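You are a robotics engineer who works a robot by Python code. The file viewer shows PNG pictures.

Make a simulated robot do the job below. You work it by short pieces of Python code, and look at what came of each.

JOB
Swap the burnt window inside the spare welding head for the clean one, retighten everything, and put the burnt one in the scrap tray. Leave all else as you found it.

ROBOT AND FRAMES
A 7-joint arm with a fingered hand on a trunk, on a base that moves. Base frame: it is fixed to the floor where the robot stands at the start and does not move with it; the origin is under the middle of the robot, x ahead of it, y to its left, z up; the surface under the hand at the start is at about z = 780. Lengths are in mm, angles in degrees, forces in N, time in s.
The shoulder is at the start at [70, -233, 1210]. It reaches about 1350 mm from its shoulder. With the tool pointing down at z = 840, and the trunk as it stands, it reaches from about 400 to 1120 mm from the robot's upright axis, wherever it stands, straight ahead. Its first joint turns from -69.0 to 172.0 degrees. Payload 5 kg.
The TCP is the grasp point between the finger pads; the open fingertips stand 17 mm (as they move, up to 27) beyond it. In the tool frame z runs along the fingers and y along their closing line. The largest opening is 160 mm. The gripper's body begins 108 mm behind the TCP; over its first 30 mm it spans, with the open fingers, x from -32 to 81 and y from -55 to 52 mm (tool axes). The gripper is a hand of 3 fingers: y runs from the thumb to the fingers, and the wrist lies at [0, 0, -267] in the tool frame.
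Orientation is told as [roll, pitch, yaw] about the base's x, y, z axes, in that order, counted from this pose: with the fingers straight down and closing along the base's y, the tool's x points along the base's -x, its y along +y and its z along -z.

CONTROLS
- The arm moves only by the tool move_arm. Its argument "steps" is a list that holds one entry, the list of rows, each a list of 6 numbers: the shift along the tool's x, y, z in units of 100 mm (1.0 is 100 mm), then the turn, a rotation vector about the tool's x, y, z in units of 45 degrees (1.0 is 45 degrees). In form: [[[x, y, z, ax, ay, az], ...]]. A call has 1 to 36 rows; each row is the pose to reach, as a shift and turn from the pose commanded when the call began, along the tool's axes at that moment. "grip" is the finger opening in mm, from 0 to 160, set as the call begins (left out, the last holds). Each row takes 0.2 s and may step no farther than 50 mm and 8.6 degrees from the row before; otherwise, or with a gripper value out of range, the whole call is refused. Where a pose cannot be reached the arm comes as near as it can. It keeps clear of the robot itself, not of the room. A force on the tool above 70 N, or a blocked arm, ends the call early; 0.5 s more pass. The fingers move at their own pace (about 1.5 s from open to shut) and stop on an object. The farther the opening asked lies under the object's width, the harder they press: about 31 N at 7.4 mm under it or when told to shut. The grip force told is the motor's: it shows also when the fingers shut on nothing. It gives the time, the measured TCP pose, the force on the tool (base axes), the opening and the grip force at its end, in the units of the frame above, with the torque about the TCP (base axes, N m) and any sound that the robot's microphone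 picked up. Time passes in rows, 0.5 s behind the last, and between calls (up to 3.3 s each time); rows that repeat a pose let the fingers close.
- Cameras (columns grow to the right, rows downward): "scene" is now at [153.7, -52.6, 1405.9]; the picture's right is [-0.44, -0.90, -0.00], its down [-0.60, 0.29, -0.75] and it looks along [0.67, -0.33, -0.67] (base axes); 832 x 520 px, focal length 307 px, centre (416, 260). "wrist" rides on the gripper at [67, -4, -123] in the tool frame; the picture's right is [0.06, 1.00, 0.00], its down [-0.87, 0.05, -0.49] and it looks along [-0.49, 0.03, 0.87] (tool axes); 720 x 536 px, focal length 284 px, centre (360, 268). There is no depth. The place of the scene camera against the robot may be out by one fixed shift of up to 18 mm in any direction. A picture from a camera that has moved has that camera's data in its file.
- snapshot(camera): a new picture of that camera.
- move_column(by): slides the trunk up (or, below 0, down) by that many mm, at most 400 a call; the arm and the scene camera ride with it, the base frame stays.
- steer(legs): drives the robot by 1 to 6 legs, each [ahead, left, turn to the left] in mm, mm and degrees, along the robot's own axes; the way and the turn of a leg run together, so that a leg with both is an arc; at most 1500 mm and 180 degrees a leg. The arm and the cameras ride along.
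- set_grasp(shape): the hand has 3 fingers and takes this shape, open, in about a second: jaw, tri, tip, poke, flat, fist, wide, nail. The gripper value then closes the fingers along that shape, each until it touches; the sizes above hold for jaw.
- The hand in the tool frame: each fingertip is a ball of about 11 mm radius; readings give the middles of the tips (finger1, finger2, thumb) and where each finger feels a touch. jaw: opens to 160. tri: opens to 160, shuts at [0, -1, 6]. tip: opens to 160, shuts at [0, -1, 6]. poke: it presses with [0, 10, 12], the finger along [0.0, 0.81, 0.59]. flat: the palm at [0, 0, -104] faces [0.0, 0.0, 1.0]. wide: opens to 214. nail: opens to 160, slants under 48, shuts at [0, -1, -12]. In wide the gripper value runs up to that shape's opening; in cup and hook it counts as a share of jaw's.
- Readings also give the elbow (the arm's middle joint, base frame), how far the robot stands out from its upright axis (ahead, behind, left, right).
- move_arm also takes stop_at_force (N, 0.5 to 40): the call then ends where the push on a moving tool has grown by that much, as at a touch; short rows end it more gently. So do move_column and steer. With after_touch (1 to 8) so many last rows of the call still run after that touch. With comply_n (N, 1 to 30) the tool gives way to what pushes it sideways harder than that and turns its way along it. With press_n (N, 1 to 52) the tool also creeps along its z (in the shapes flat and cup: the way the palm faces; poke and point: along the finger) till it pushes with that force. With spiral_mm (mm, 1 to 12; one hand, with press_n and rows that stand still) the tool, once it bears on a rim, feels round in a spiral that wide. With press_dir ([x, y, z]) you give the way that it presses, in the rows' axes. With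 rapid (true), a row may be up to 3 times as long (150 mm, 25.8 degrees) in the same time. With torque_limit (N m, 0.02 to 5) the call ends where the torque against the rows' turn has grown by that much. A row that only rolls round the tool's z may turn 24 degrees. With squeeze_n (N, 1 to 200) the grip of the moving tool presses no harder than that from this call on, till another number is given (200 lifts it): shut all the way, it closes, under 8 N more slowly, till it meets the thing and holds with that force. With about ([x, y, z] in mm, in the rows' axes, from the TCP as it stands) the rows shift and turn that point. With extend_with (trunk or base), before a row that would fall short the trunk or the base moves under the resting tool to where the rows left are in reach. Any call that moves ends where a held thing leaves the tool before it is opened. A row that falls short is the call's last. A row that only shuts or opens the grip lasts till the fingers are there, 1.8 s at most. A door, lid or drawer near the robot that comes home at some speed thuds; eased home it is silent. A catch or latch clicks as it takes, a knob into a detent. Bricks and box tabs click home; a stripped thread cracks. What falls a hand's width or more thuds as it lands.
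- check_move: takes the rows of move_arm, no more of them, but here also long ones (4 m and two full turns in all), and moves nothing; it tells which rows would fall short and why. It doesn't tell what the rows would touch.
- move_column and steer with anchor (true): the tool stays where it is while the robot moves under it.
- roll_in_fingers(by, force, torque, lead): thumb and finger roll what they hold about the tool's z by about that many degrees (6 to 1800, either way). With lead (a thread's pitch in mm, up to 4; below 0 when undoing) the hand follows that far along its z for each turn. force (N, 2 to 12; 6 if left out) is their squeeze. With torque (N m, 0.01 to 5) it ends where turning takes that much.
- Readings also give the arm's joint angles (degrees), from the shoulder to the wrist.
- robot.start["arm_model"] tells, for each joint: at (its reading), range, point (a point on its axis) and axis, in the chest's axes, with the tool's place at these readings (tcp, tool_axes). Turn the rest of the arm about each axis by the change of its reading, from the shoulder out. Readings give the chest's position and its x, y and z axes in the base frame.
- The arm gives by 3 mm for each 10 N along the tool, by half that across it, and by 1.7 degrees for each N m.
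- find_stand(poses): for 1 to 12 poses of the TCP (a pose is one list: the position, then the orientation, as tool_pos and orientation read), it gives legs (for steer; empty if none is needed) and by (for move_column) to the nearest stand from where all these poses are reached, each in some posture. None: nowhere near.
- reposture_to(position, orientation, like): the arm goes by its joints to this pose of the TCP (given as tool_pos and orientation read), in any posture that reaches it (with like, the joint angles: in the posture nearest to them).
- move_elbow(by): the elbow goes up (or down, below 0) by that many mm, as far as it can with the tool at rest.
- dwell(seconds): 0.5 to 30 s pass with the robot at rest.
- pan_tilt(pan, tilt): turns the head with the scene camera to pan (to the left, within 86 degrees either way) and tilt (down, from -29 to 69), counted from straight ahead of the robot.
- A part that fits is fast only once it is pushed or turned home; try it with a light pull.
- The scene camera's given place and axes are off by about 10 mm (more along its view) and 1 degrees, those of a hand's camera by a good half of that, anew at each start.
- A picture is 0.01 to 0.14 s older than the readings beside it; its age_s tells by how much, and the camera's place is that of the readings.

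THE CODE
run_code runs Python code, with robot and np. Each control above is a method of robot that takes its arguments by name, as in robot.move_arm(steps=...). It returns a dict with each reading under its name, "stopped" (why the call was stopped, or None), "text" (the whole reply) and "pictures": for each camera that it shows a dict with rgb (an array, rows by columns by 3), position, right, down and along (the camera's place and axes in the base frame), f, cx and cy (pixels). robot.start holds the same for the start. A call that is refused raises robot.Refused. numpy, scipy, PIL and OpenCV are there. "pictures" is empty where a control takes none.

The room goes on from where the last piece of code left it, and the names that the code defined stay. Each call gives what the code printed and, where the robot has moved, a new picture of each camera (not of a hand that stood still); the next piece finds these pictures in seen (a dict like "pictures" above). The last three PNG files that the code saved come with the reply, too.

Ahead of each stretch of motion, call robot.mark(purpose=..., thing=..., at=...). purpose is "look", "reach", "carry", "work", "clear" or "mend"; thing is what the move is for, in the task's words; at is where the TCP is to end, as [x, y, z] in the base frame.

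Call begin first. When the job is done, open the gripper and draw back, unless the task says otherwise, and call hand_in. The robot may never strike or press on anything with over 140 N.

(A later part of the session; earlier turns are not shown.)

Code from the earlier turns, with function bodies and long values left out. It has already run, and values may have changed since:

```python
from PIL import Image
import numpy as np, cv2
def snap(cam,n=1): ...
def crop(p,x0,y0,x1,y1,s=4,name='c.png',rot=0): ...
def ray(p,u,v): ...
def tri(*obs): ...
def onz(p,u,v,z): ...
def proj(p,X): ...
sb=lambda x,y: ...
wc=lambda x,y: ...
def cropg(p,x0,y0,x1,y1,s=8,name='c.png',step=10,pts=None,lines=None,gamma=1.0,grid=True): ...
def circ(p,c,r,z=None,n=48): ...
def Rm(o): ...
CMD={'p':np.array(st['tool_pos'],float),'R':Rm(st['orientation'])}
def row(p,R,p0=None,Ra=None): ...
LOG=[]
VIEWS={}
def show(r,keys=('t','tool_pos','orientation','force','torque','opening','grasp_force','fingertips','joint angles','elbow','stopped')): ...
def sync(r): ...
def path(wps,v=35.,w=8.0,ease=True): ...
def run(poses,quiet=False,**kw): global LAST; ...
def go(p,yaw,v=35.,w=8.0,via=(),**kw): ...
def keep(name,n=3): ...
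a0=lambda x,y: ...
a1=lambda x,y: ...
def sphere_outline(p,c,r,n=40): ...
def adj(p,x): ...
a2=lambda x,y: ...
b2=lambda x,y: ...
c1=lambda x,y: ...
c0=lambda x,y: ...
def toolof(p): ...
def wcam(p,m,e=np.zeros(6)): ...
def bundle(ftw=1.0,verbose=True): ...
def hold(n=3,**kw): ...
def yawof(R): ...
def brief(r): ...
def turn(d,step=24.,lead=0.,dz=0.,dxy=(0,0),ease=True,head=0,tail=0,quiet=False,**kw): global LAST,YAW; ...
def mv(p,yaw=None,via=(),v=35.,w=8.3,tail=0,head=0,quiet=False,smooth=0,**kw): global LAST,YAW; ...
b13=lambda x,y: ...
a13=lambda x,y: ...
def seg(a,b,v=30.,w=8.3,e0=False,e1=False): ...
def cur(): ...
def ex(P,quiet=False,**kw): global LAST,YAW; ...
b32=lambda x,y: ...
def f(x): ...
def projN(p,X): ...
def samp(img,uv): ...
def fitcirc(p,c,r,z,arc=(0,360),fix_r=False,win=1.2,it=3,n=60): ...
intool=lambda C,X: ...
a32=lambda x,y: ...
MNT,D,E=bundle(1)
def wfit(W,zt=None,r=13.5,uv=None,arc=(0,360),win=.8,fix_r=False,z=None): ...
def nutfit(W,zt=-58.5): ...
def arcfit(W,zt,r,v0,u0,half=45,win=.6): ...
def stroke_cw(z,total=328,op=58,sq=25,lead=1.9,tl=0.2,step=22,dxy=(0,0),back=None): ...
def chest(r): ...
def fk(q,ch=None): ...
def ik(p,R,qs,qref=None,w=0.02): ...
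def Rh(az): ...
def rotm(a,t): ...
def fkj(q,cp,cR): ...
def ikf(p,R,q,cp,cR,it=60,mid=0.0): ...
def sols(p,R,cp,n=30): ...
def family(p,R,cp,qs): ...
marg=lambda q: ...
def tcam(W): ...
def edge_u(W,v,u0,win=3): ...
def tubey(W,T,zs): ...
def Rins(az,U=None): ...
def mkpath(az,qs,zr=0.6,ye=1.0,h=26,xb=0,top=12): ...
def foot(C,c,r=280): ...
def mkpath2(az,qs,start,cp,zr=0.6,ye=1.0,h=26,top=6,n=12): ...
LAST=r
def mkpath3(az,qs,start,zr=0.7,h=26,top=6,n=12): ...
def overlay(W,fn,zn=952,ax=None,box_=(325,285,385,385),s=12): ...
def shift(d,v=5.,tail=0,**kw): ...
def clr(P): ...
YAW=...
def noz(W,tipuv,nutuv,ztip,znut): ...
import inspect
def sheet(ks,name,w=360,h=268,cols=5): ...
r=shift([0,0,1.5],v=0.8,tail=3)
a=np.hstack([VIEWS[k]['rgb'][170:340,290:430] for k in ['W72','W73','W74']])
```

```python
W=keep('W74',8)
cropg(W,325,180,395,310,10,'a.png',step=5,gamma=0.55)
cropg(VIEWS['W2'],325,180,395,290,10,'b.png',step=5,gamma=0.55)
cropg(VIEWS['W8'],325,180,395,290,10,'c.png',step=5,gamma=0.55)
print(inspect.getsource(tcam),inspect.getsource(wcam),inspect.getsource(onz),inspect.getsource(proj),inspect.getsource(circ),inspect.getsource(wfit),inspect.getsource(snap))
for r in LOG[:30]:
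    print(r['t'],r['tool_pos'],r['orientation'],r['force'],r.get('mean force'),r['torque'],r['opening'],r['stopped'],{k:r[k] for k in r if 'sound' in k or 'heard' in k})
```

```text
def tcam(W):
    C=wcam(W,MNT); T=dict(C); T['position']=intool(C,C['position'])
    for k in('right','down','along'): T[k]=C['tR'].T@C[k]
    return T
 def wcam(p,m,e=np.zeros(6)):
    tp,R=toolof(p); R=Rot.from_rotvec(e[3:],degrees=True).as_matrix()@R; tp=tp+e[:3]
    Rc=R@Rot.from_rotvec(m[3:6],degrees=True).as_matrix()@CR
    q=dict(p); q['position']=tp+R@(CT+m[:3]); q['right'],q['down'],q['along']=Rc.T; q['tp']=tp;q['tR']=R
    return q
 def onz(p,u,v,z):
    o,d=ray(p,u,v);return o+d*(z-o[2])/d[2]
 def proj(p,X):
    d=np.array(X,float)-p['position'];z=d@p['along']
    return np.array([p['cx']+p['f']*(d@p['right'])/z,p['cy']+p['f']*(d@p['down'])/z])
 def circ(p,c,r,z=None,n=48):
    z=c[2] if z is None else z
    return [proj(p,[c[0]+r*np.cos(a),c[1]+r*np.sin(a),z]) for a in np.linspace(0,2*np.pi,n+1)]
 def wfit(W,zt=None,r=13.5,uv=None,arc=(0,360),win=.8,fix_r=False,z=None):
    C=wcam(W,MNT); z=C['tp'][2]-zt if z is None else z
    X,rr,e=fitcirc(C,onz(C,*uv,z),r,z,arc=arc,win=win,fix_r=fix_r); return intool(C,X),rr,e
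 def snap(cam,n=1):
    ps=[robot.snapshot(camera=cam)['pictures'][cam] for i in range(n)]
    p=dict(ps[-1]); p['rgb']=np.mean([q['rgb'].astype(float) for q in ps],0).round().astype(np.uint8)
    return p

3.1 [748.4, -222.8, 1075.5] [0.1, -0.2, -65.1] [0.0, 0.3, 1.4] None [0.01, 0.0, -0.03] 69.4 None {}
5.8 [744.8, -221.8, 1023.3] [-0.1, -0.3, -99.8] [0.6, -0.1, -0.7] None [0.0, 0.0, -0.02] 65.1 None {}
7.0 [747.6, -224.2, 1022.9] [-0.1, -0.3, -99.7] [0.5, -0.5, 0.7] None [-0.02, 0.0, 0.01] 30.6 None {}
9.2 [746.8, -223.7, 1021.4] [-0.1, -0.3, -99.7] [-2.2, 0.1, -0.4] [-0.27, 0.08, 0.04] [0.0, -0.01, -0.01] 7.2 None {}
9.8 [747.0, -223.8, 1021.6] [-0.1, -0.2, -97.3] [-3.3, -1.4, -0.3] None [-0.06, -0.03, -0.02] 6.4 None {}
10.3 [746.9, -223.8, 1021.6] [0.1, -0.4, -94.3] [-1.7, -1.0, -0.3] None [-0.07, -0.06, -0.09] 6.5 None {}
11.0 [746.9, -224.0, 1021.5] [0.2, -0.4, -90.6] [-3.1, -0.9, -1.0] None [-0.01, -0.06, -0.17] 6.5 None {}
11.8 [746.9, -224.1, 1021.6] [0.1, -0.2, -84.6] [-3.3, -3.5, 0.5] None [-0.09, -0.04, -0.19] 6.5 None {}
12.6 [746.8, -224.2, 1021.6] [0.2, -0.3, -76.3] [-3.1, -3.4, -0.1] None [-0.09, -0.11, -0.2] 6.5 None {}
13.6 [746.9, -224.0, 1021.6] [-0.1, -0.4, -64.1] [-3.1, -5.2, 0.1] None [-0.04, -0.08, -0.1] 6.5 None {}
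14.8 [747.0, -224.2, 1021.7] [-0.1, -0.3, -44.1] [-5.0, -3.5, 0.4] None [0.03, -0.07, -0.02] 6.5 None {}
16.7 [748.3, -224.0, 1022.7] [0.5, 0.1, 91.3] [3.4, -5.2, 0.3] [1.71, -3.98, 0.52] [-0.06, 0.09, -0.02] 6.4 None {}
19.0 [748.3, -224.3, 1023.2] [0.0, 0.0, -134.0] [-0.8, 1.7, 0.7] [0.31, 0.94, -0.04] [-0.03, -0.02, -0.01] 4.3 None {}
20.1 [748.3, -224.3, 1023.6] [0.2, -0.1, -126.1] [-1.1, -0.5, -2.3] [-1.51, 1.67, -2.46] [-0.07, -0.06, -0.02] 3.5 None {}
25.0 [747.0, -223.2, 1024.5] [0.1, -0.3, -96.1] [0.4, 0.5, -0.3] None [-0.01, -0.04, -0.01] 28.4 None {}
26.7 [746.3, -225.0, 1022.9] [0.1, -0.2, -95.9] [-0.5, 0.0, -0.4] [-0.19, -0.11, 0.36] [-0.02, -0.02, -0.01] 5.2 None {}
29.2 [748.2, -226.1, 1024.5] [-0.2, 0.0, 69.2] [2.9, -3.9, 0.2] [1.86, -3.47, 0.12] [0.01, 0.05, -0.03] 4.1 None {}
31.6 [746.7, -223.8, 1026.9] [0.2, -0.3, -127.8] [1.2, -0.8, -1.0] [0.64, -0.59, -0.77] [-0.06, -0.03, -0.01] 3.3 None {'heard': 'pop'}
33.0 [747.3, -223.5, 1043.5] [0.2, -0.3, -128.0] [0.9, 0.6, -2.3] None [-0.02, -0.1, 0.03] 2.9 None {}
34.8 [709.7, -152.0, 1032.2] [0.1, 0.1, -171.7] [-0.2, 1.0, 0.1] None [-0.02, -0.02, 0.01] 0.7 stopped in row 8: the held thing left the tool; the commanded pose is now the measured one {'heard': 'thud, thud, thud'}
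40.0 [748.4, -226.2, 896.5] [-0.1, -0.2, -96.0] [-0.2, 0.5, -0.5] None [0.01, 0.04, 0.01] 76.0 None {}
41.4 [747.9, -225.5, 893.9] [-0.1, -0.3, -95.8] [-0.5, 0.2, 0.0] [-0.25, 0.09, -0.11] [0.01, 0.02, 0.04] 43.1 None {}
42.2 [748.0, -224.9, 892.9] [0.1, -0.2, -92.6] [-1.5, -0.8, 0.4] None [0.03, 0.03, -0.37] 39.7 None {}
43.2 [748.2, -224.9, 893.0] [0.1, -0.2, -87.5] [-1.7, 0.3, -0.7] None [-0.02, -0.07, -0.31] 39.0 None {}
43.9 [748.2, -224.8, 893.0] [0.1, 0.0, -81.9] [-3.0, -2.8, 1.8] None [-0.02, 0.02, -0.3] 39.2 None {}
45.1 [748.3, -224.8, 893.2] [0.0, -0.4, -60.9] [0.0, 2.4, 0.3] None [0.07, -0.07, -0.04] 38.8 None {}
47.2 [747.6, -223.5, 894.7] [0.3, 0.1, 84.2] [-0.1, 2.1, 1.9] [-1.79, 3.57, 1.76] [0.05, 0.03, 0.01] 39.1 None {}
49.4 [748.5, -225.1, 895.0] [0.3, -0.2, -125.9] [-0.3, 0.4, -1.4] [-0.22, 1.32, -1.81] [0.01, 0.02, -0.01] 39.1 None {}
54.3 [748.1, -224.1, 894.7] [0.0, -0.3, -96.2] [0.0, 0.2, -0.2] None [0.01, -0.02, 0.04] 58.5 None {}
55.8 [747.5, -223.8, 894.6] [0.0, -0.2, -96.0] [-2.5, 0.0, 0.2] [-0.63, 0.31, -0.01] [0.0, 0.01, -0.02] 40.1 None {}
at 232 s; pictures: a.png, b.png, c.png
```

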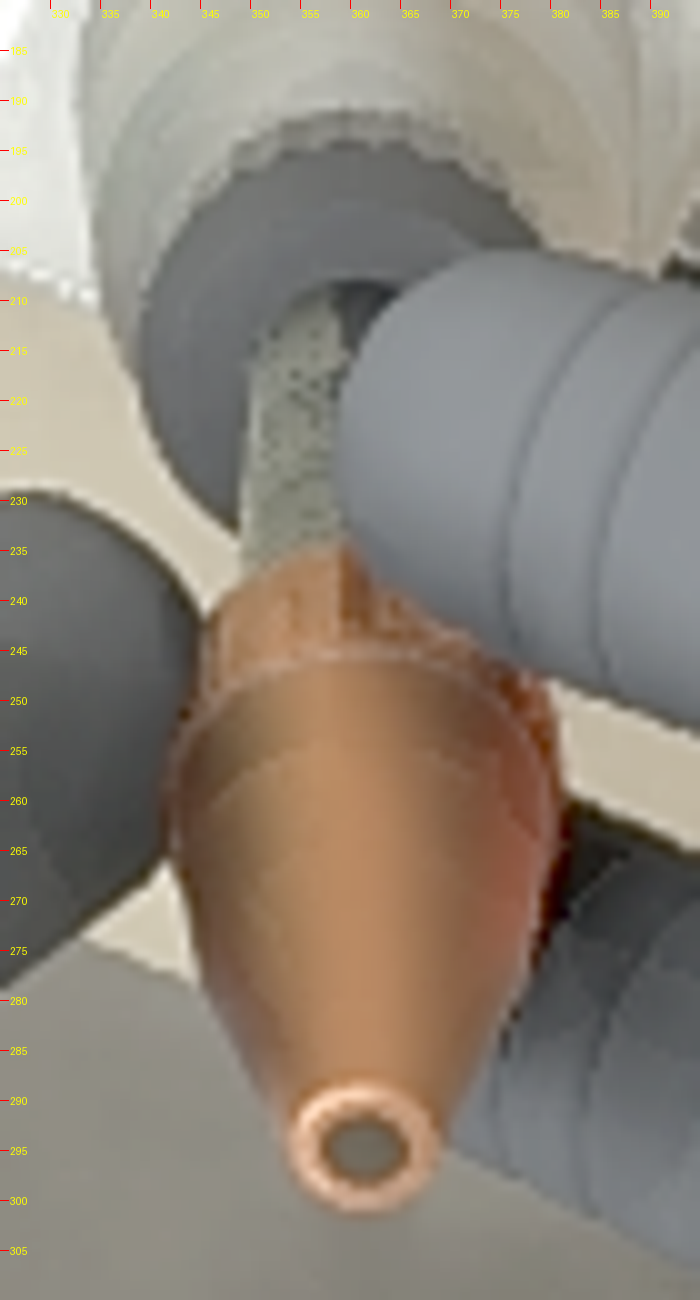

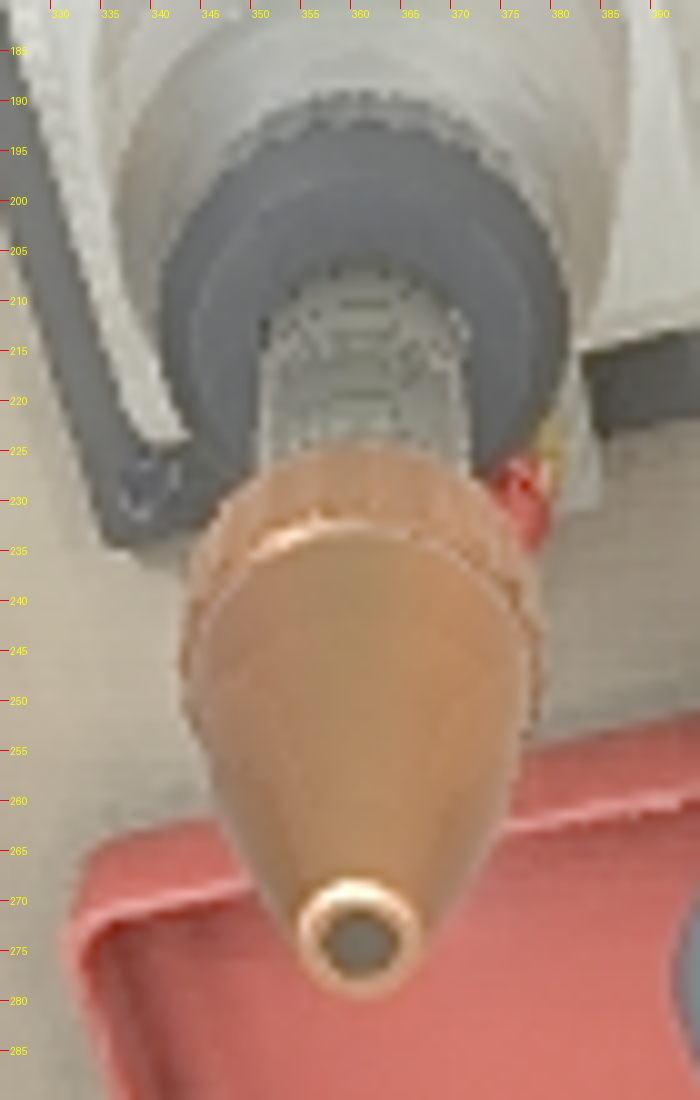

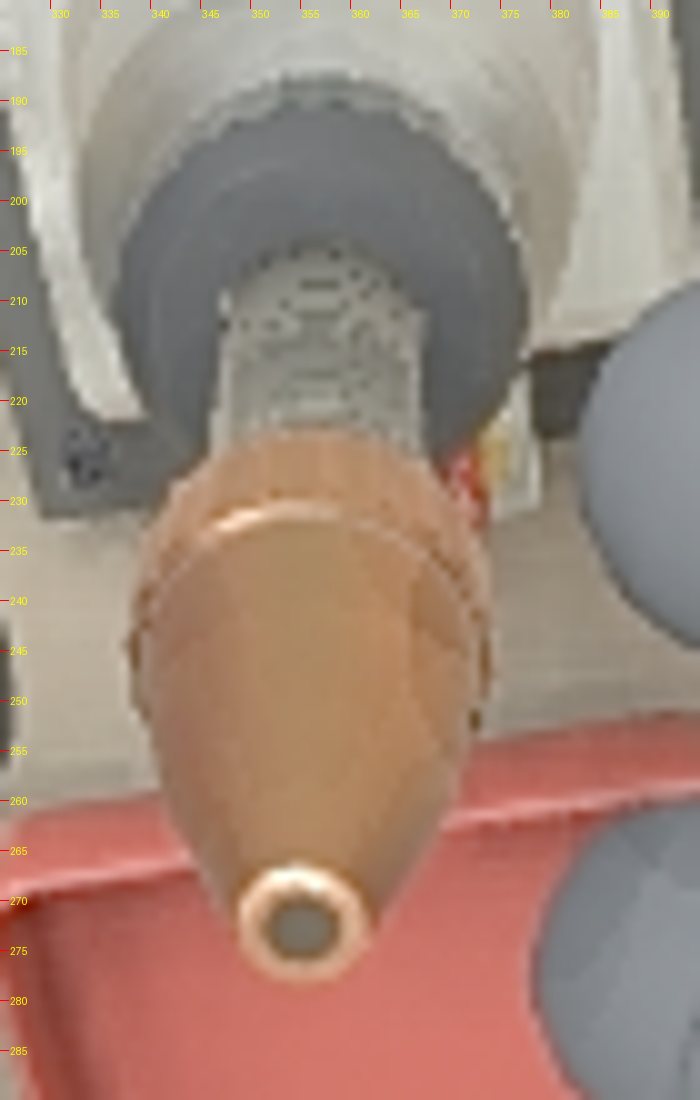

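```python
cropg(VIEWS['W56'],320,90,400,310,5,'a.png',step=10,gamma=0.8)
cropg(VIEWS['W61'],320,100,400,400,4,'b.png',step=10,gamma=0.7)
cropg(VIEWS['W14'],290,260,410,380,8,'c.png',step=10,gamma=0.5)
for r in LOG[-22:]:
    print(r['t'],r['tool_pos'],r['orientation'],r['force'],r.get('mean force'),r['torque'],r['opening'],r['stopped'],{k:r[k] for k in r if 'sound' in k or 'heard' in k})
print([ (r['t'],r['heard']) for r in LOG if 'heard' in r])
```

```text
191.1 [637.0, -3.4, 805.0] [0.0, -0.1, 96.0] [-0.8, 0.5, -0.2] [-0.11, -0.13, 1.39] [-0.02, -0.03, 0.01] 14.0 None {}
192.4 [637.2, -1.5, 813.8] [0.0, -0.1, 96.0] [0.5, -0.5, -0.3] [-0.03, 0.15, -0.73] [0.04, -0.01, -0.01] 10.2 None {}
193.7 [638.0, -3.6, 849.8] [0.0, -0.1, 96.0] [-1.0, -1.2, -1.6] None [0.01, 0.0, 0.01] 10.2 None {}
197.5 [638.3, -2.8, 851.3] [0.0, -0.2, 96.0] [-0.3, -0.2, -1.3] None [0.02, 0.01, -0.05] 10.2 None {}
202.4 [740.2, -216.2, 1026.7] [-22.4, 87.1, 129.8] [0.5, -1.0, -1.0] None [0.02, 0.01, -0.03] 10.1 None {}
203.8 [738.7, -217.0, 1008.2] [-25.3, 87.0, 126.8] [-0.7, -1.1, -0.8] None [0.02, 0.01, 0.01] 10.1 None {}
204.4 [740.7, -218.9, 1005.5] [-25.1, 87.0, 127.2] [-0.3, 0.6, 0.1] None [0.03, -0.03, -0.01] 9.9 None {}
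207.2 [739.6, -218.6, 992.0] [-24.5, 86.9, 127.6] [-1.2, 0.1, -0.9] None [0.01, 0.07, -0.02] 10.8 None {}
209.3 [739.9, -218.3, 979.1] [-24.8, 86.9, 127.2] [-1.7, 0.6, 0.2] None [-0.01, 0.06, -0.03] 10.9 None {}
210.7 [740.0, -218.1, 979.0] [-25.1, 86.9, 127.0] [1.1, 0.5, -0.6] [-0.17, -0.18, -0.17] [0.03, 0.0, -0.02] 39.9 None {}
214.0 [702.9, -197.2, 1049.8] [38.8, 65.4, -145.7] [0.3, -0.1, 0.2] None [-0.01, -0.03, 0.01] 40.0 None {}
217.8 [748.7, -224.8, 1076.2] [0.2, 0.0, 160.2] [0.4, 0.1, 1.0] None [-0.03, 0.0, 0.0] 40.0 None {}
219.7 [747.4, -224.8, 1024.1] [0.0, 0.1, -151.9] [-0.5, 0.6, -0.4] None [0.0, 0.02, -0.02] 29.6 None {}
220.9 [747.3, -224.5, 1007.2] [-0.2, 0.2, -151.9] [-0.4, 1.1, 0.4] None [-0.01, 0.01, -0.01] 29.6 None {}
222.4 [747.0, -223.9, 1006.7] [-0.2, 0.1, -151.9] [-0.9, 1.5, 0.5] [-0.1, 0.59, 0.31] [0.02, 0.0, -0.01] 8.0 None {}
225.0 [748.4, -223.3, 1006.3] [-0.2, 0.2, -151.9] [-1.0, 1.4, 2.7] None [0.0, 0.0, -0.02] 8.6 stopped in row 11: the force on the tool changed by as much as was asked; the commanded pose now lies on the row's line, as far along as the tool got {}
226.5 [746.2, -221.9, 1006.8] [-0.1, 0.2, -151.9] [0.4, -2.1, -0.5] [0.83, -0.73, 0.07] [-0.05, -0.04, -0.01] 8.6 None {}
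227.5 [745.7, -220.6, 1006.5] [-0.1, 0.1, -152.0] [1.1, -1.2, 3.9] [0.8, -0.59, 3.37] [-0.07, -0.07, -0.03] 8.6 None {}
228.3 [745.6, -220.6, 1006.1] [-0.1, 0.2, -152.0] [1.1, -0.9, 8.5] [1.15, -0.69, 7.84] [-0.09, -0.06, 0.03] 8.7 None {}
229.2 [745.7, -220.6, 1005.0] [-0.1, 0.2, -152.0] [0.2, -1.1, 13.2] [0.34, -0.77, 12.94] [-0.06, -0.08, -0.08] 9.1 None {}
230.7 [744.8, -221.4, 1007.3] [-0.2, 0.1, -152.0] [0.8, -1.0, -0.3] [0.6, -0.69, 0.02] [-0.02, -0.07, 0.03] 9.0 None {}
231.8 [745.7, -221.7, 1008.9] [-0.2, 0.1, -152.0] [0.3, -1.2, 0.2] [0.46, -0.76, 0.13] [-0.05, -0.08, 0.01] 9.0 None {}
[(31.6, 'pop'), (34.8, 'thud, thud, thud')]
at 232 s; pictures: a.png, b.png, c.png
```

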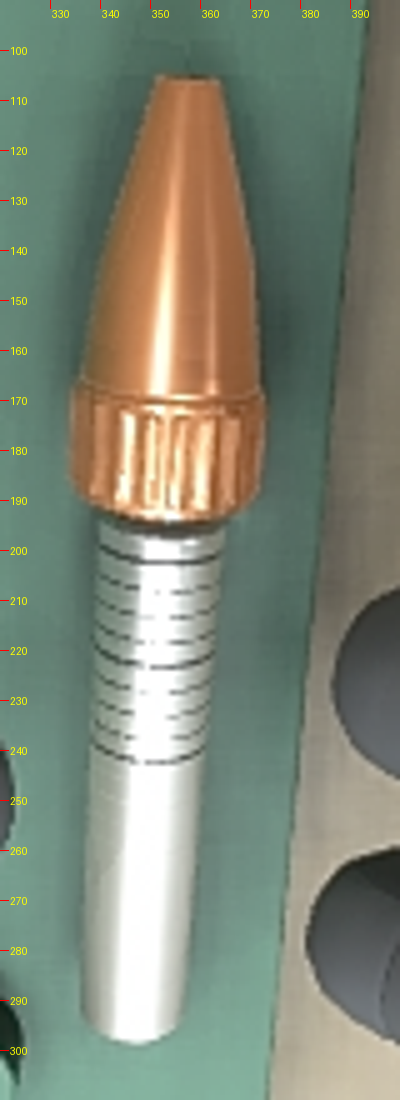

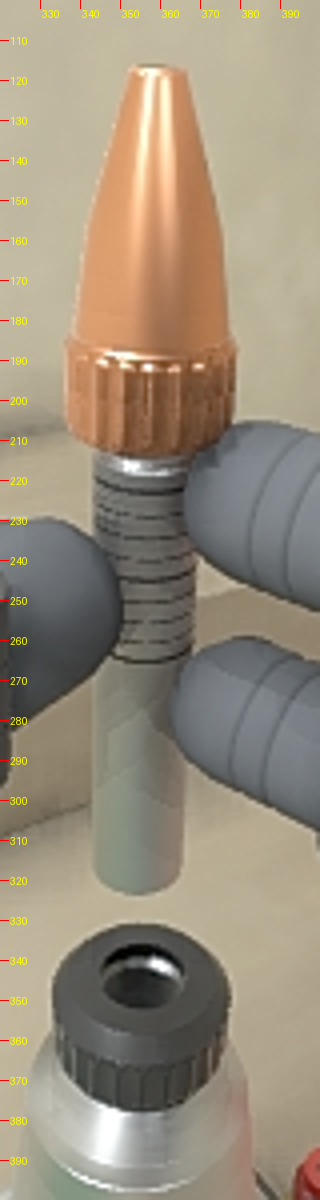

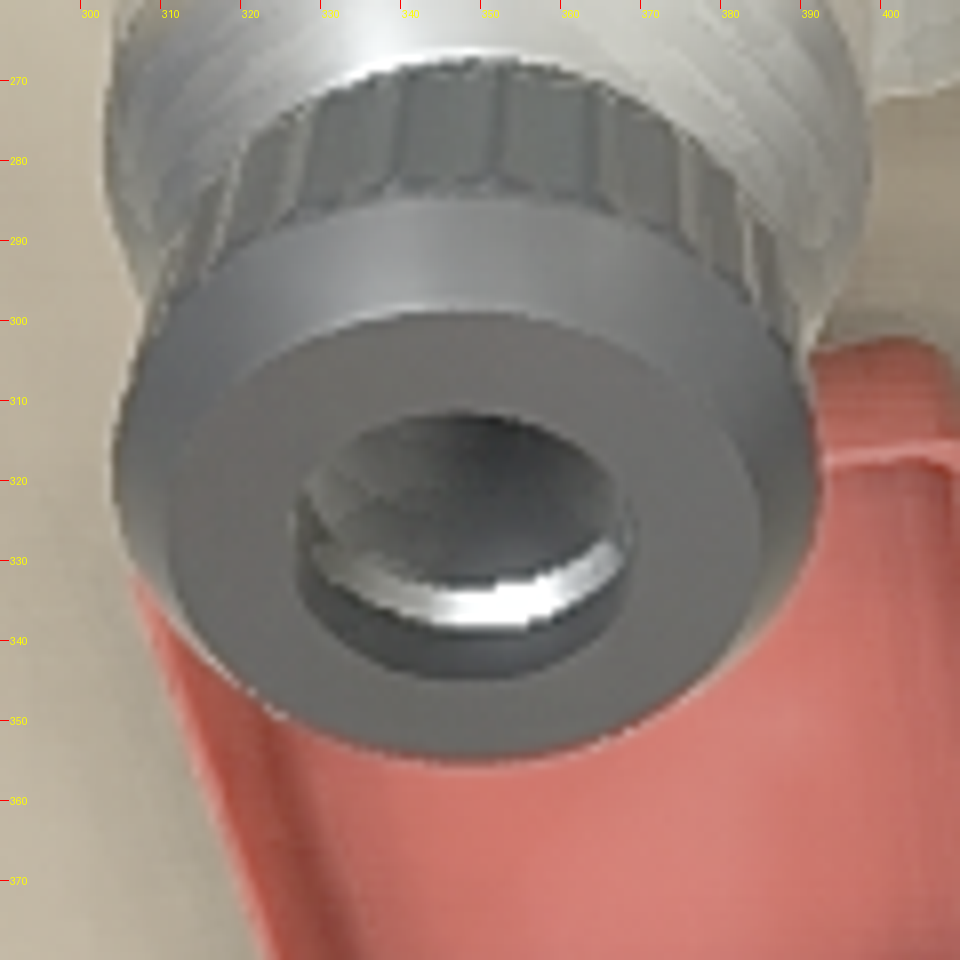

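```python
def onaxis(C,u,v,ax=(748.0,-224.0)):
    o,d=ray(C,u,v); a=np.array(ax)-o[:2]; t=(a@d[:2])/(d[:2]@d[:2]); return o+d*t
C=wcam(VIEWS['W56'],MNT)
a=onz(C,357.5,105.5,787+8.5); b=onz(C,346.5,293,787+7); print('mat',a,b,np.linalg.norm(a-b))
for v,u in[(193,352),(202,352),(223,351),(242.5,350)]:
    print(v,np.linalg.norm(onz(C,u,v,787+15)-a))
C=wcam(VIEWS['W61'],MNT)
for n,(u,v) in dict(tip=(359,117),bot=(354,317),nut=(355.5,344)).items(): print('W61',n,onaxis(C,u,v))
C=wcam(VIEWS['W65'],MNT)
for n,(u,v) in dict(tip=(361.5,126),nut=(356,289)).items(): print('W65',n,onaxis(C,u,v))
for k in ['W32','W33','W44','W45','W46']:
    print(k,VIEWS[k]['tp'])
cropg(VIEWS['W32'],300,120,420,270,7,'a.png',gamma=.7)
cropg(VIEWS['W43'],300,140,420,290,7,'b.png',gamma=.7)
cropg(VIEWS['W46'],300,140,420,290,7,'c.png',gamma=.7)
```

```text
mat [644.44 -62.95 795.5 ] [633.06  47.32 794.  ] 110.8691220111929
193 41.25245107628181
202 46.06889608064549
223 57.999241970631886
242.5 69.95780164788313
W61 tip [ 749.27 -221.58 1087.17]
W61 bot [ 749.15 -221.81  975.74]
W61 nut [ 748.45 -223.16  951.69]
W65 tip [ 748.42 -223.21 1038.62]
W65 nut [ 748.58 -222.91  951.99]
W32 [ 747.1 -224.9  958.1]
W33 [ 748.2 -224.1  924.5]
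W44 [ 748.5 -228.7  932.9]
W45 [ 749.5 -230.1  925.6]
W46 [ 749.5 -230.   925.2]
at 232 s; pictures: a.png, b.png, c.png
```

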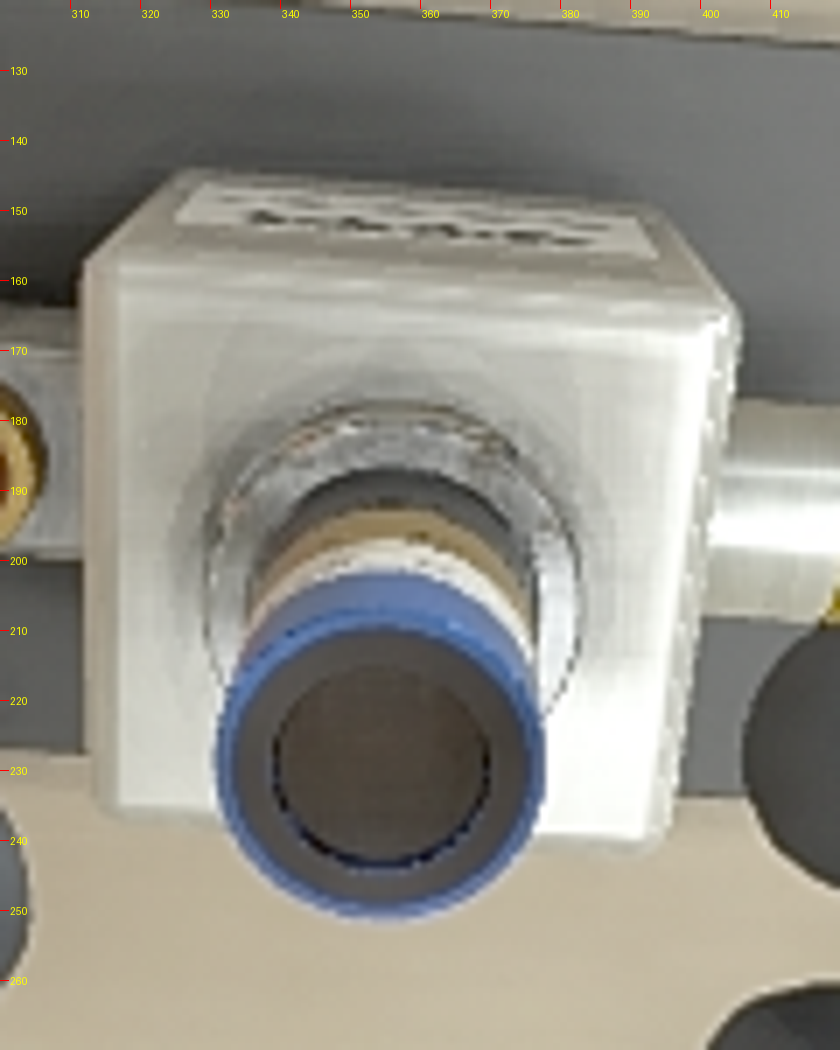

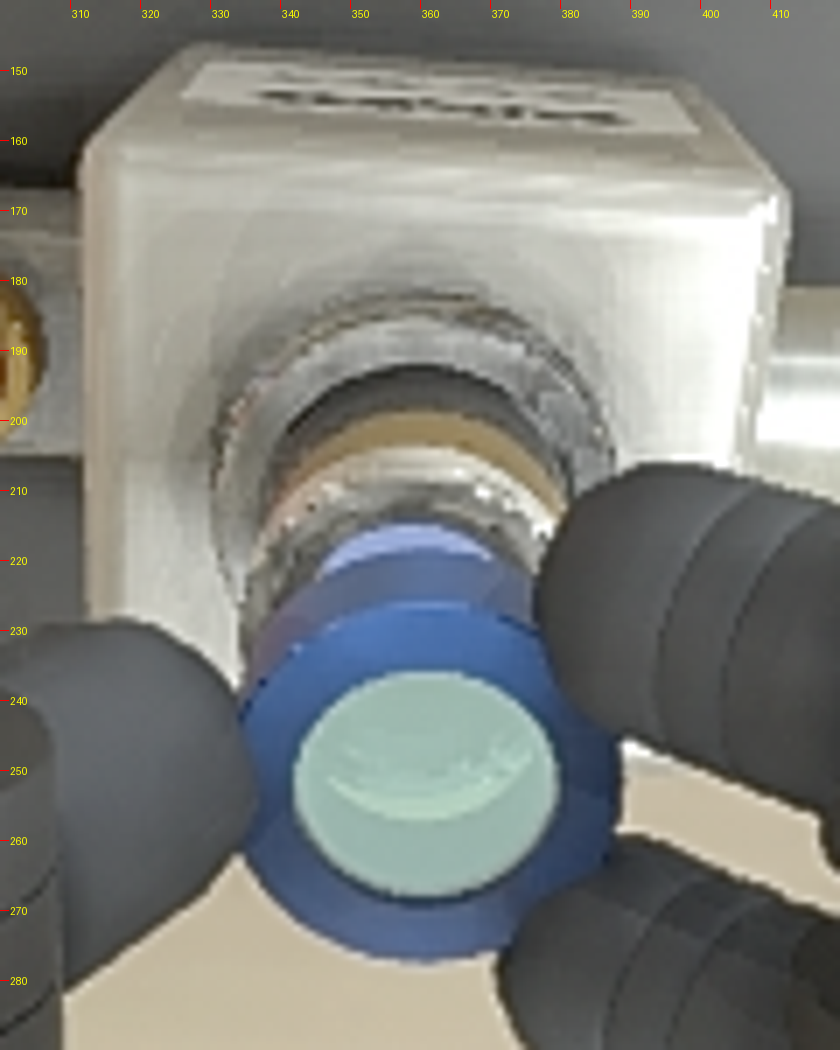

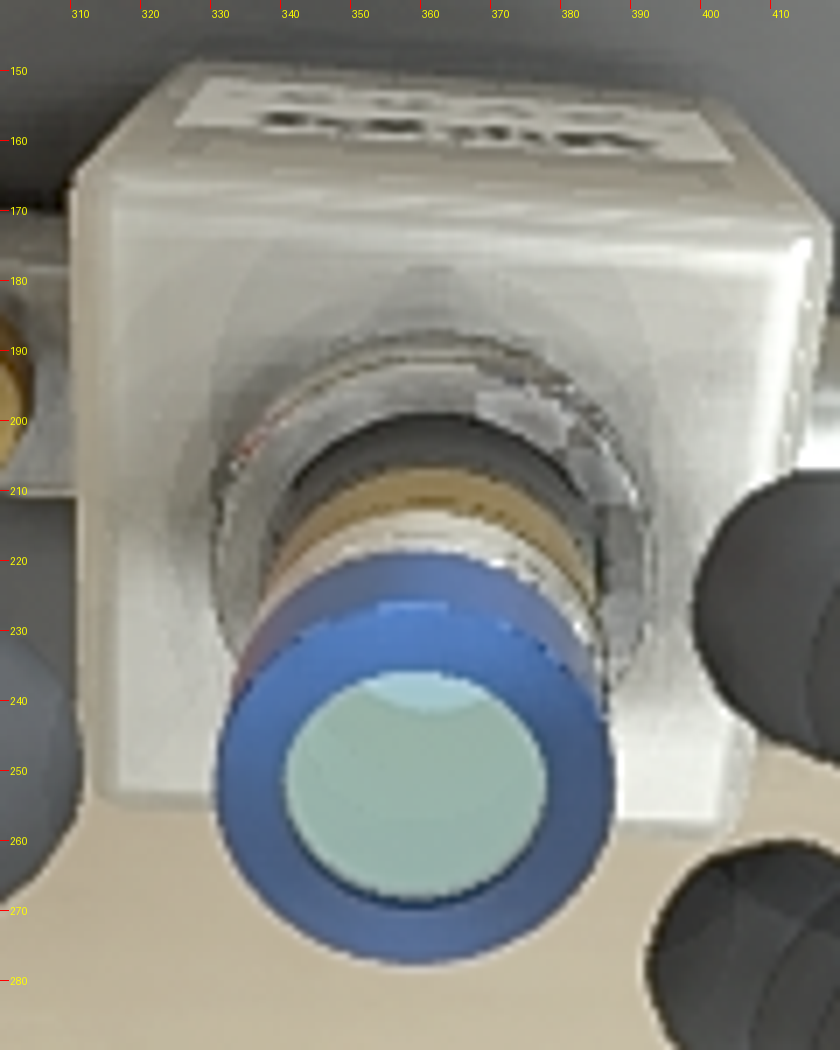

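```python
robot.mark(purpose="mend",thing="tube in the spare welding head",at=[745.7,-221.1,1003.0])
r=shift([0,0,993.0-CMD['p'][2]],v=2.2,tail=3,squeeze_n=40,grip=0)
W=keep('W75',3)
print(r['fingertips'],r['touch']); print(r['text'][-300:])
a=np.hstack([VIEWS[k]['rgb'][170:340,290:430] for k in ['W72','W74','W75']])
Image.fromarray(a).resize((a.shape[1]*4,a.shape[0]*4),Image.BICUBIC).save('a.png')
```

```text
t 234.2 p [744.6, -218.7, 996.0] o [-0.5, 0.0, -151.8] F [-5.8, 7.6, 6.7] [-4.48, 5.49, 8.39] T [0.15, 0.15, 0.02] op 5.2 31.2 J7 -158.2 stop None {}
[[15.3, 3.5, 2.5], [-15.5, 5.5, 1.9], [-0.4, -5.6, 0.5]] [[9.0, 13.3, -7.6], [-8.3, 10.7, -3.3], [-0.1, 3.1, -0.3]]
of: [330.0, -10.0]
trunk travel left (down, up): [-589.0, 351.0]
robot x, y, heading: [-50.9, 148.5, 0.0]
stands out: [877.0, 280.0, 280.0, 686.0]
chest position: [-46.0, 146.1, 1197.7]
chest axes: [[1.0, 0.0001, -0.0034], [-0.0001, 1.0, 0.0037], [0.0034, -0.0037, 1.0]]
head pan, tilt: [-26.0, 41.4]
at 234 s; pictures: scene, wrist, a.png
```

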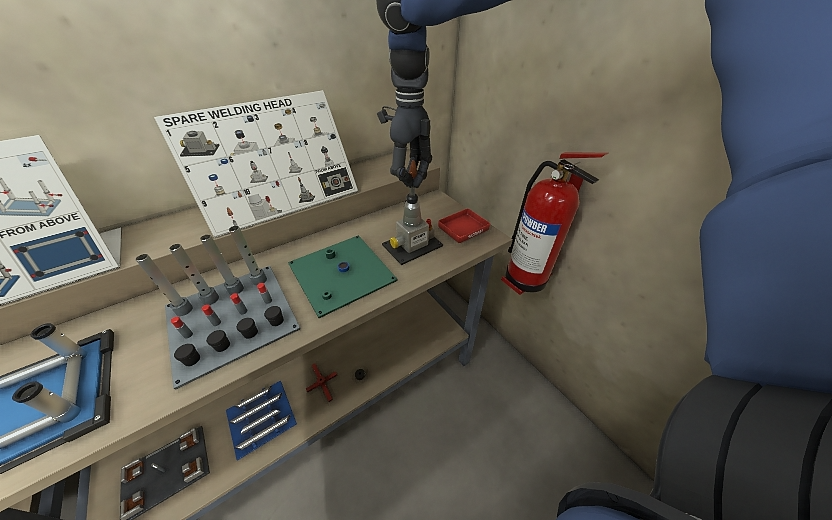

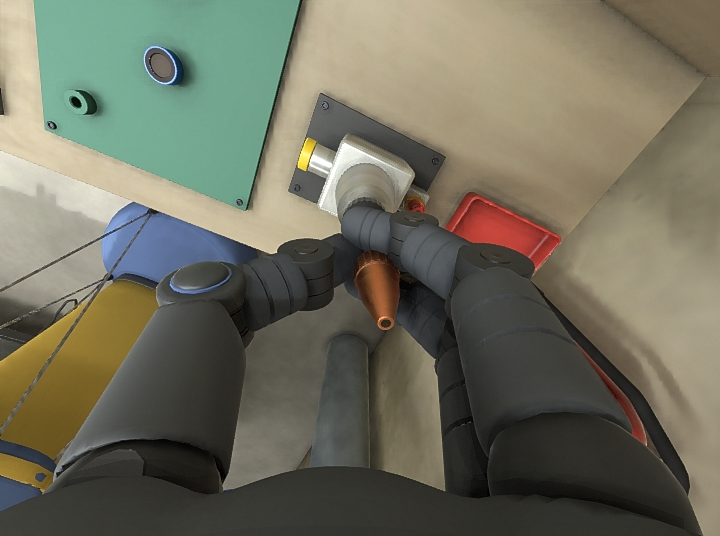

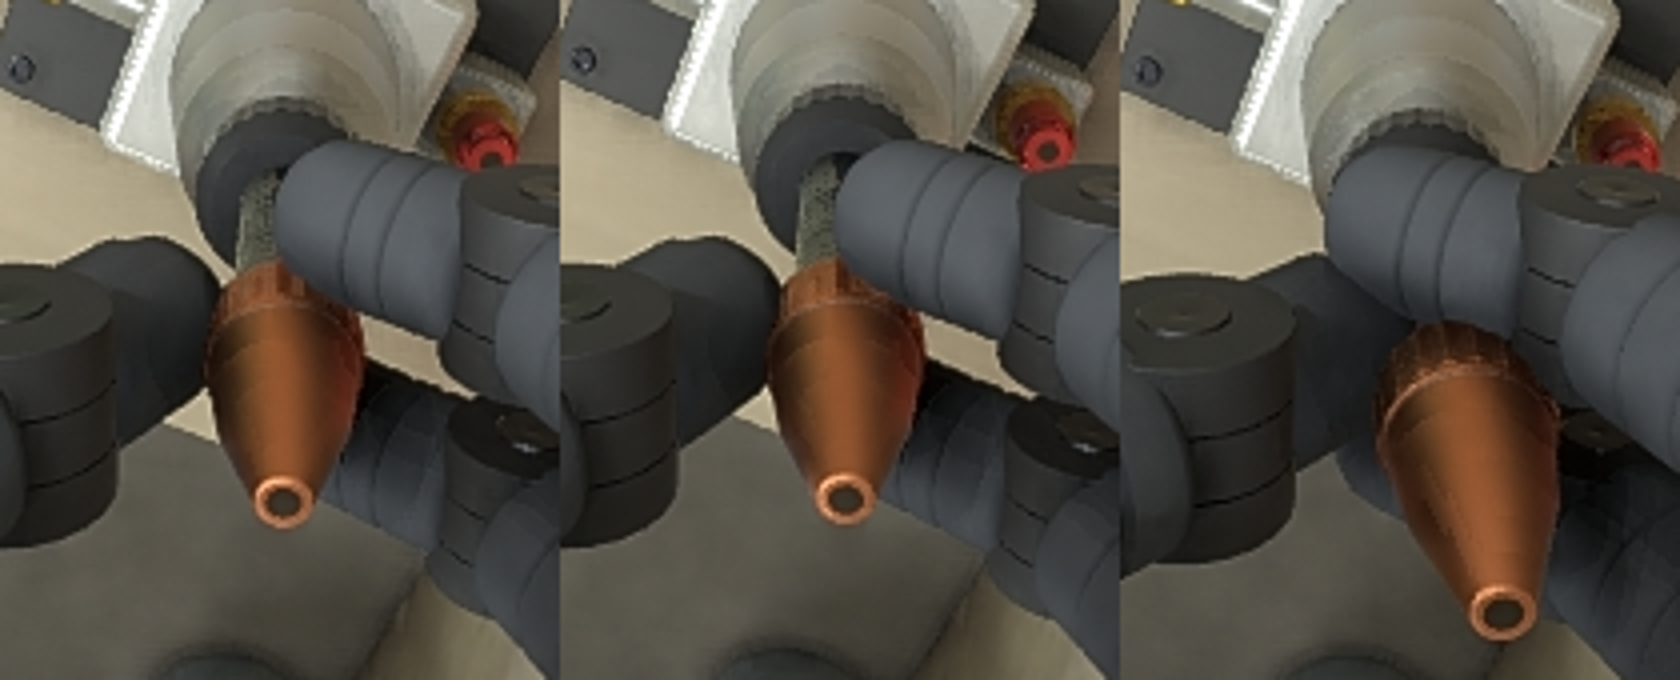

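```python
robot.mark(purpose="mend",thing="nozzle of the spare welding head",at=[746.1,-221.4,1009.5])
r=mv([746.1,-221.4,1009.5],v=6,head=2,tail=1,grip=30)
W=keep('W76',4)
cropg(W,325,180,395,310,8,'a.png',step=5,gamma=0.55)
```

```text
t 237.7 p [745.3, -220.9, 1009.8] o [-0.5, 0.1, -151.7] F [-0.5, -0.7, 0.0]  T [-0.02, 0.01, 0.01] op 30.0 0.1 J7 -159.0 stop None {}
at 238 s; pictures: scene, wrist, a.png
```

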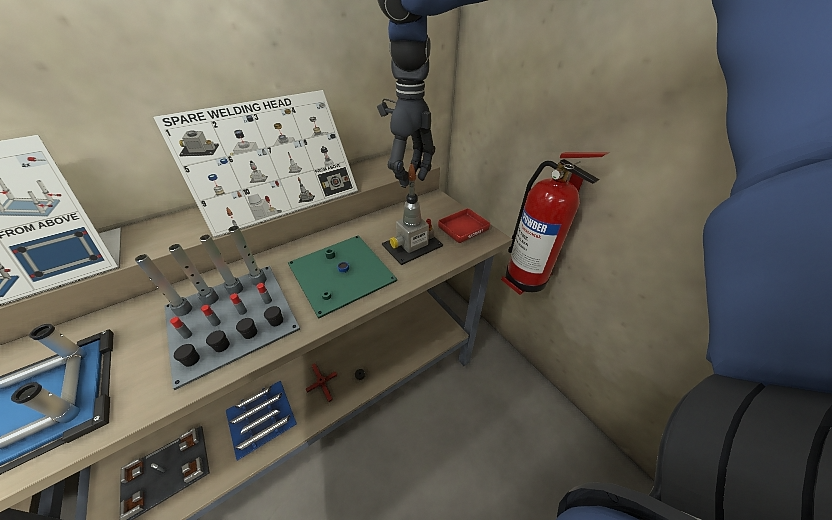

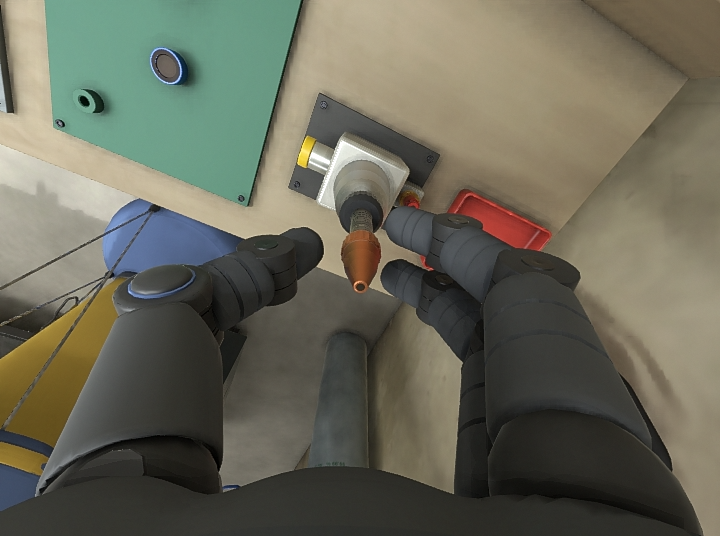

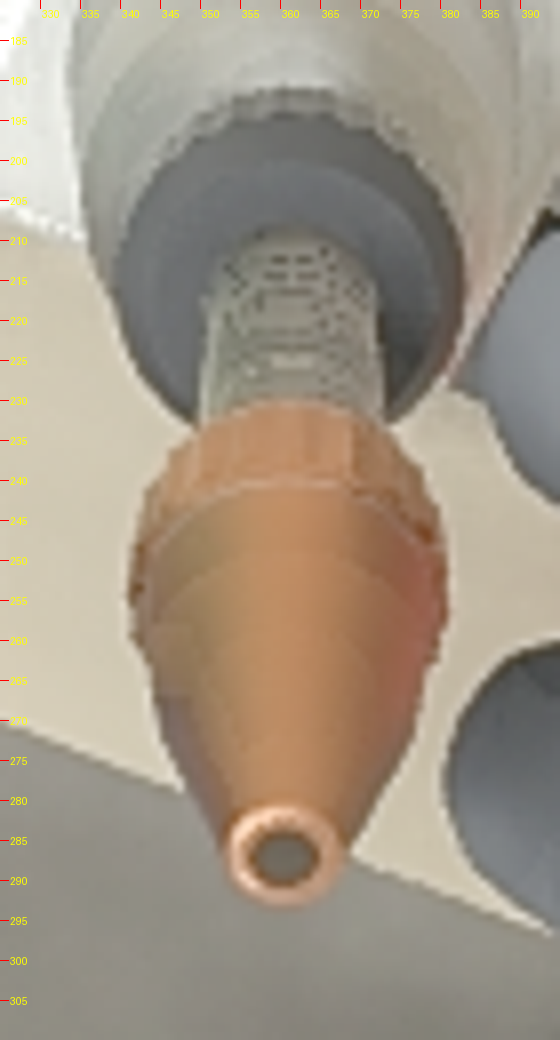

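```python
W=keep('W76',10)
for k,tip,nut in [('W1',None,None),('W2',(360.8,273.9),(361.3,214.5)),('W8',(355.2,272.5),(357.2,212.5)),('W76',(360.5,286.8),(361.3,217))]:
    if tip is None: continue
    C=wcam(VIEWS[k],MNT)
    n0=onz(C,*nut,949.0)
    X,rr,e=fitcirc(C,n0,14.0,949.0,arc=(0,360),win=1.0)
    t=onaxis(C,*tip,ax=X[:2])
    print(k,C['tp'].round(2),'nut',np.round(X,2),round(rr,2),np.round(e,2),'tip',t.round(2))
```

```text
W2 [ 744.43 -220.5  1023.45] nut [ 750.07 -223.72  949.  ] 14.17 0.35 tip [ 748.54 -223.54 1035.72]
W8 [ 746.16 -222.13 1023.68] nut [ 747.89 -222.96  949.  ] 15.3 0.16 tip [ 747.91 -222.97 1037.67]
W76 [ 745.39 -221.12 1009.85] nut [ 748.13 -224.33  949.  ] 15.36 0.12 tip [ 748.31 -224.64 1038.29]
at 238 s; pictures: none, as the robot has not moved
```

```python
for k,tip,nut in [('W2',(360.8,273.9),(361.3,214.5)),('W8',(355.2,272.5),(357.2,212.5)),('W76',(360.5,286.8),(361.3,217))]:
    C=wcam(VIEWS[k],MNT)
    n0=onz(C,*nut,949.0)
    X,rr,e=fitcirc(C,n0,15.3,949.0,arc=(0,360),win=.8,fix_r=True)
    t=onaxis(C,*tip,ax=X[:2])
    print(k,C['tp'].round(2),'nut',np.round(X,2),intool(C,X).round(2),round(rr,2),np.round(e,2),'tip',t.round(2))
robot.mark(purpose="work",thing="nozzle of the spare welding head",at=[746.1,-221.4,1007.5])
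r=hold(2,grip=0,squeeze_n=22); brief(r)
print(r['fingertips'],r['touch'])
W=keep('W77',4)
cropg(W,325,180,395,310,8,'a.png',step=5,gamma=0.55)
```

```text
W2 [ 744.43 -220.5  1023.45] nut [ 748.81 -222.85  949.  ] [-1.36  4.8  74.45] 15.3 0.15 tip [ 748.62 -222.83 1036.92]
W8 [ 746.16 -222.13 1023.68] nut [ 747.86 -223.02  949.  ] [-0.35  1.64 74.68] 15.3 0.16 tip [ 747.91 -223.02 1037.57]
W76 [ 745.39 -221.12 1009.85] nut [ 748.13 -224.37  949.  ] [ 0.79  4.64 60.82] 15.3 0.12 tip [ 748.3  -224.65 1038.26]
t: 239.2
tool_pos: [746.4, -221.8, 1008.7]
orientation: [-0.3, 0.0, -151.7]
force: [0.5, -0.8, -0.1]
mean force: [-0.13, -0.03, -0.04]
torque: [-0.05, 0.0, 0.0]
opening: 9.5
grasp_force: 22.0
shape: tri
fingertips: [[14.8, 14.1, 5.9], [-16.0, 12.4, 5.8], [0.6, -15.0, 3.3]]
touch: [[8.1, 10.2, 5.9], [-8.9, 8.1, 5.8], [0.2, -7.2, 4.2]]
joint angles: [131.3, 40.5, -135.2, 97.4, -70.4, 27.8, -158.9]
elbow: [372.4, -429.1, 1472.6]
joints allow a turn about the tool's z of: [330.0, -10.0]
trunk travel left (down, up): [-589.0, 351.0]
robot x, y, heading: [-50.9, 148.4, 0.0]
stands out: [878.0, 280.0, 280.0, 687.0]
chest position: [-45.1, 145.9, 1198.2]
chest axes: [[1.0, 0.0, -0.0046], [0.0, 1.0, 0.0046], [0.0046, -0.0046, 1.0]]
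head pan, tilt: [-26.0, 41.4]
t 239.2 p [746.4, -221.8, 1008.7] o [-0.3, 0.0, -151.7] F [0.5, -0.8, -0.1] [-0.13, -0.03, -0.04] T [-0.05, 0.0, 0.0] op 9.5 22.0 J7 -158.9 stop None {}
[[14.8, 14.1, 5.9], [-16.0, 12.4, 5.8], [0.6, -15.0, 3.3]] [[8.1, 10.2, 5.9], [-8.9, 8.1, 5.8], [0.2, -7.2, 4.2]]
at 239 s; pictures: scene, wrist, a.png
```

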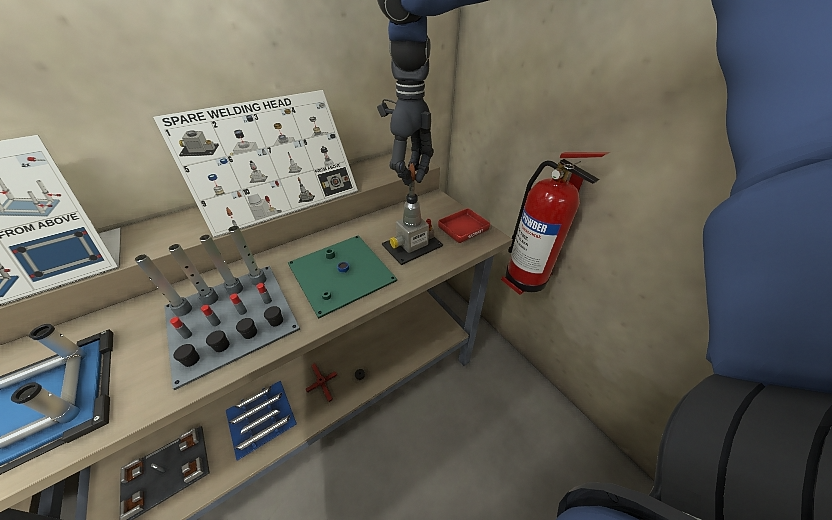

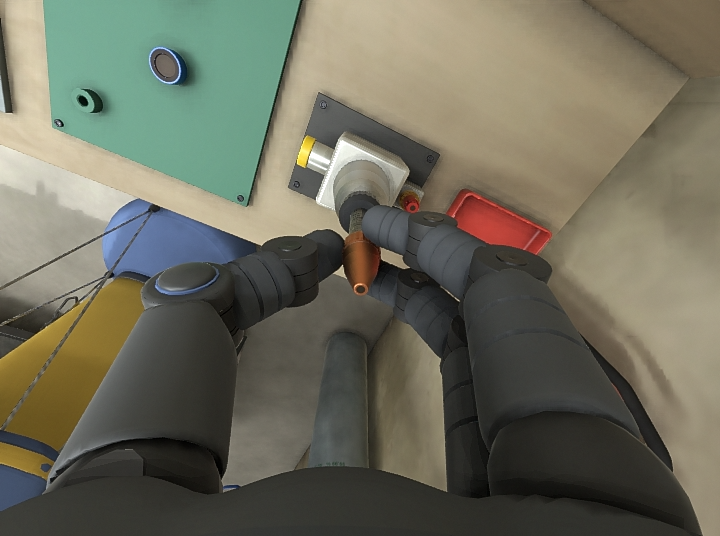

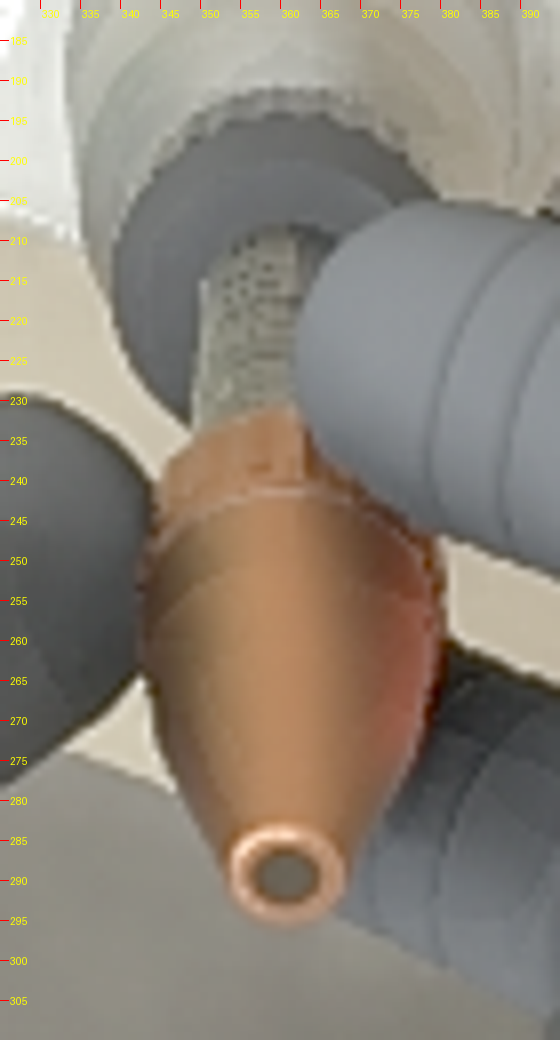

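```python
def turn_ab(d,ab=(0.3,4.0,0.),step=22.,lead=1.5,pre=0.,npre=2,dz=0.,head=0,tail=0,quiet=False,**kw):
    """roll about a point of the hand; pre = z shift made in the first rows"""
    global YAW,LAST
    ab=np.array(ab,float); A=CMD['p']+CMD['R']@ab
    T=abs(d)/step
    if T>1.5: n=int(np.ceil(T+1)); inc=np.ones(n); inc[0]=inc[-1]=.5
    else: n=max(1,int(np.ceil(T-1e-9))); inc=np.ones(n)
    s=list(np.cumsum(inc)/inc.sum())+[1.]*tail
    rows=[[0,0,0,0,0,0]]*head
    if pre: rows=rows+[[0,0,-pre*(i+1)/npre/100,0,0,0] for i in range(npre)]
    Z=lead*d/360+dz
    rows=rows+[[0,0,-(pre+Z*x)/100,0,0,-d*x/45] for x in s]
    r=robot.move_arm(steps=[[[float(v) for v in q] for q in rows]],about=[float(a) for a in ab],**kw); LAST=r; LOG.append(r)
    if r['stopped']:
        y=r['orientation'][2]; y=min([y+360*k for k in (-2,-1,0,1,2)],key=lambda a:abs(a-(YAW+d/2)))
        f=(y-YAW)/d; YAW=y
    else: f=1; YAW+=d
    CMD['R']=Rm([0,0,YAW]); CMD['p']=A-CMD['R']@ab+[0,0,pre+Z*f]
    if not quiet: brief(r)
    return r
robot.mark(purpose="work",thing="nozzle of the spare welding head",at=[744.4,-222.4,1006.5])
try:
    r=turn_ab(-160,pre=-4.0,tail=2,torque_limit=0.15)
except robot.Refused as e:
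    print(e); r=turn_ab(-160,step=8.2,pre=-4.0,tail=2,torque_limit=0.15)
print(r['fingertips'],r['touch'],CMD['p'],YAW)
W=keep('W78',4)
cropg(W,325,180,395,310,8,'a.png',step=5,gamma=0.55)
```

```text
t 242.0 p [752.2, -225.5, 1007.2] o [0.4, -0.3, 48.4] F [-1.8, 0.4, 5.0] [-1.28, 0.76, 5.06] T [0.04, 0.05, 0.02] op 9.5 22.2 J7 -2.0 stop None {}
[[14.9, 13.6, 6.1], [-16.0, 12.4, 5.8], [0.6, -15.0, 3.3]] [[9.5, 7.7, 6.1], [-8.9, 7.5, 6.0], [1.4, -7.3, 4.1]] [ 751.42 -227.24 1004.83] 48.0
at 242 s; pictures: scene, wrist, a.png
```

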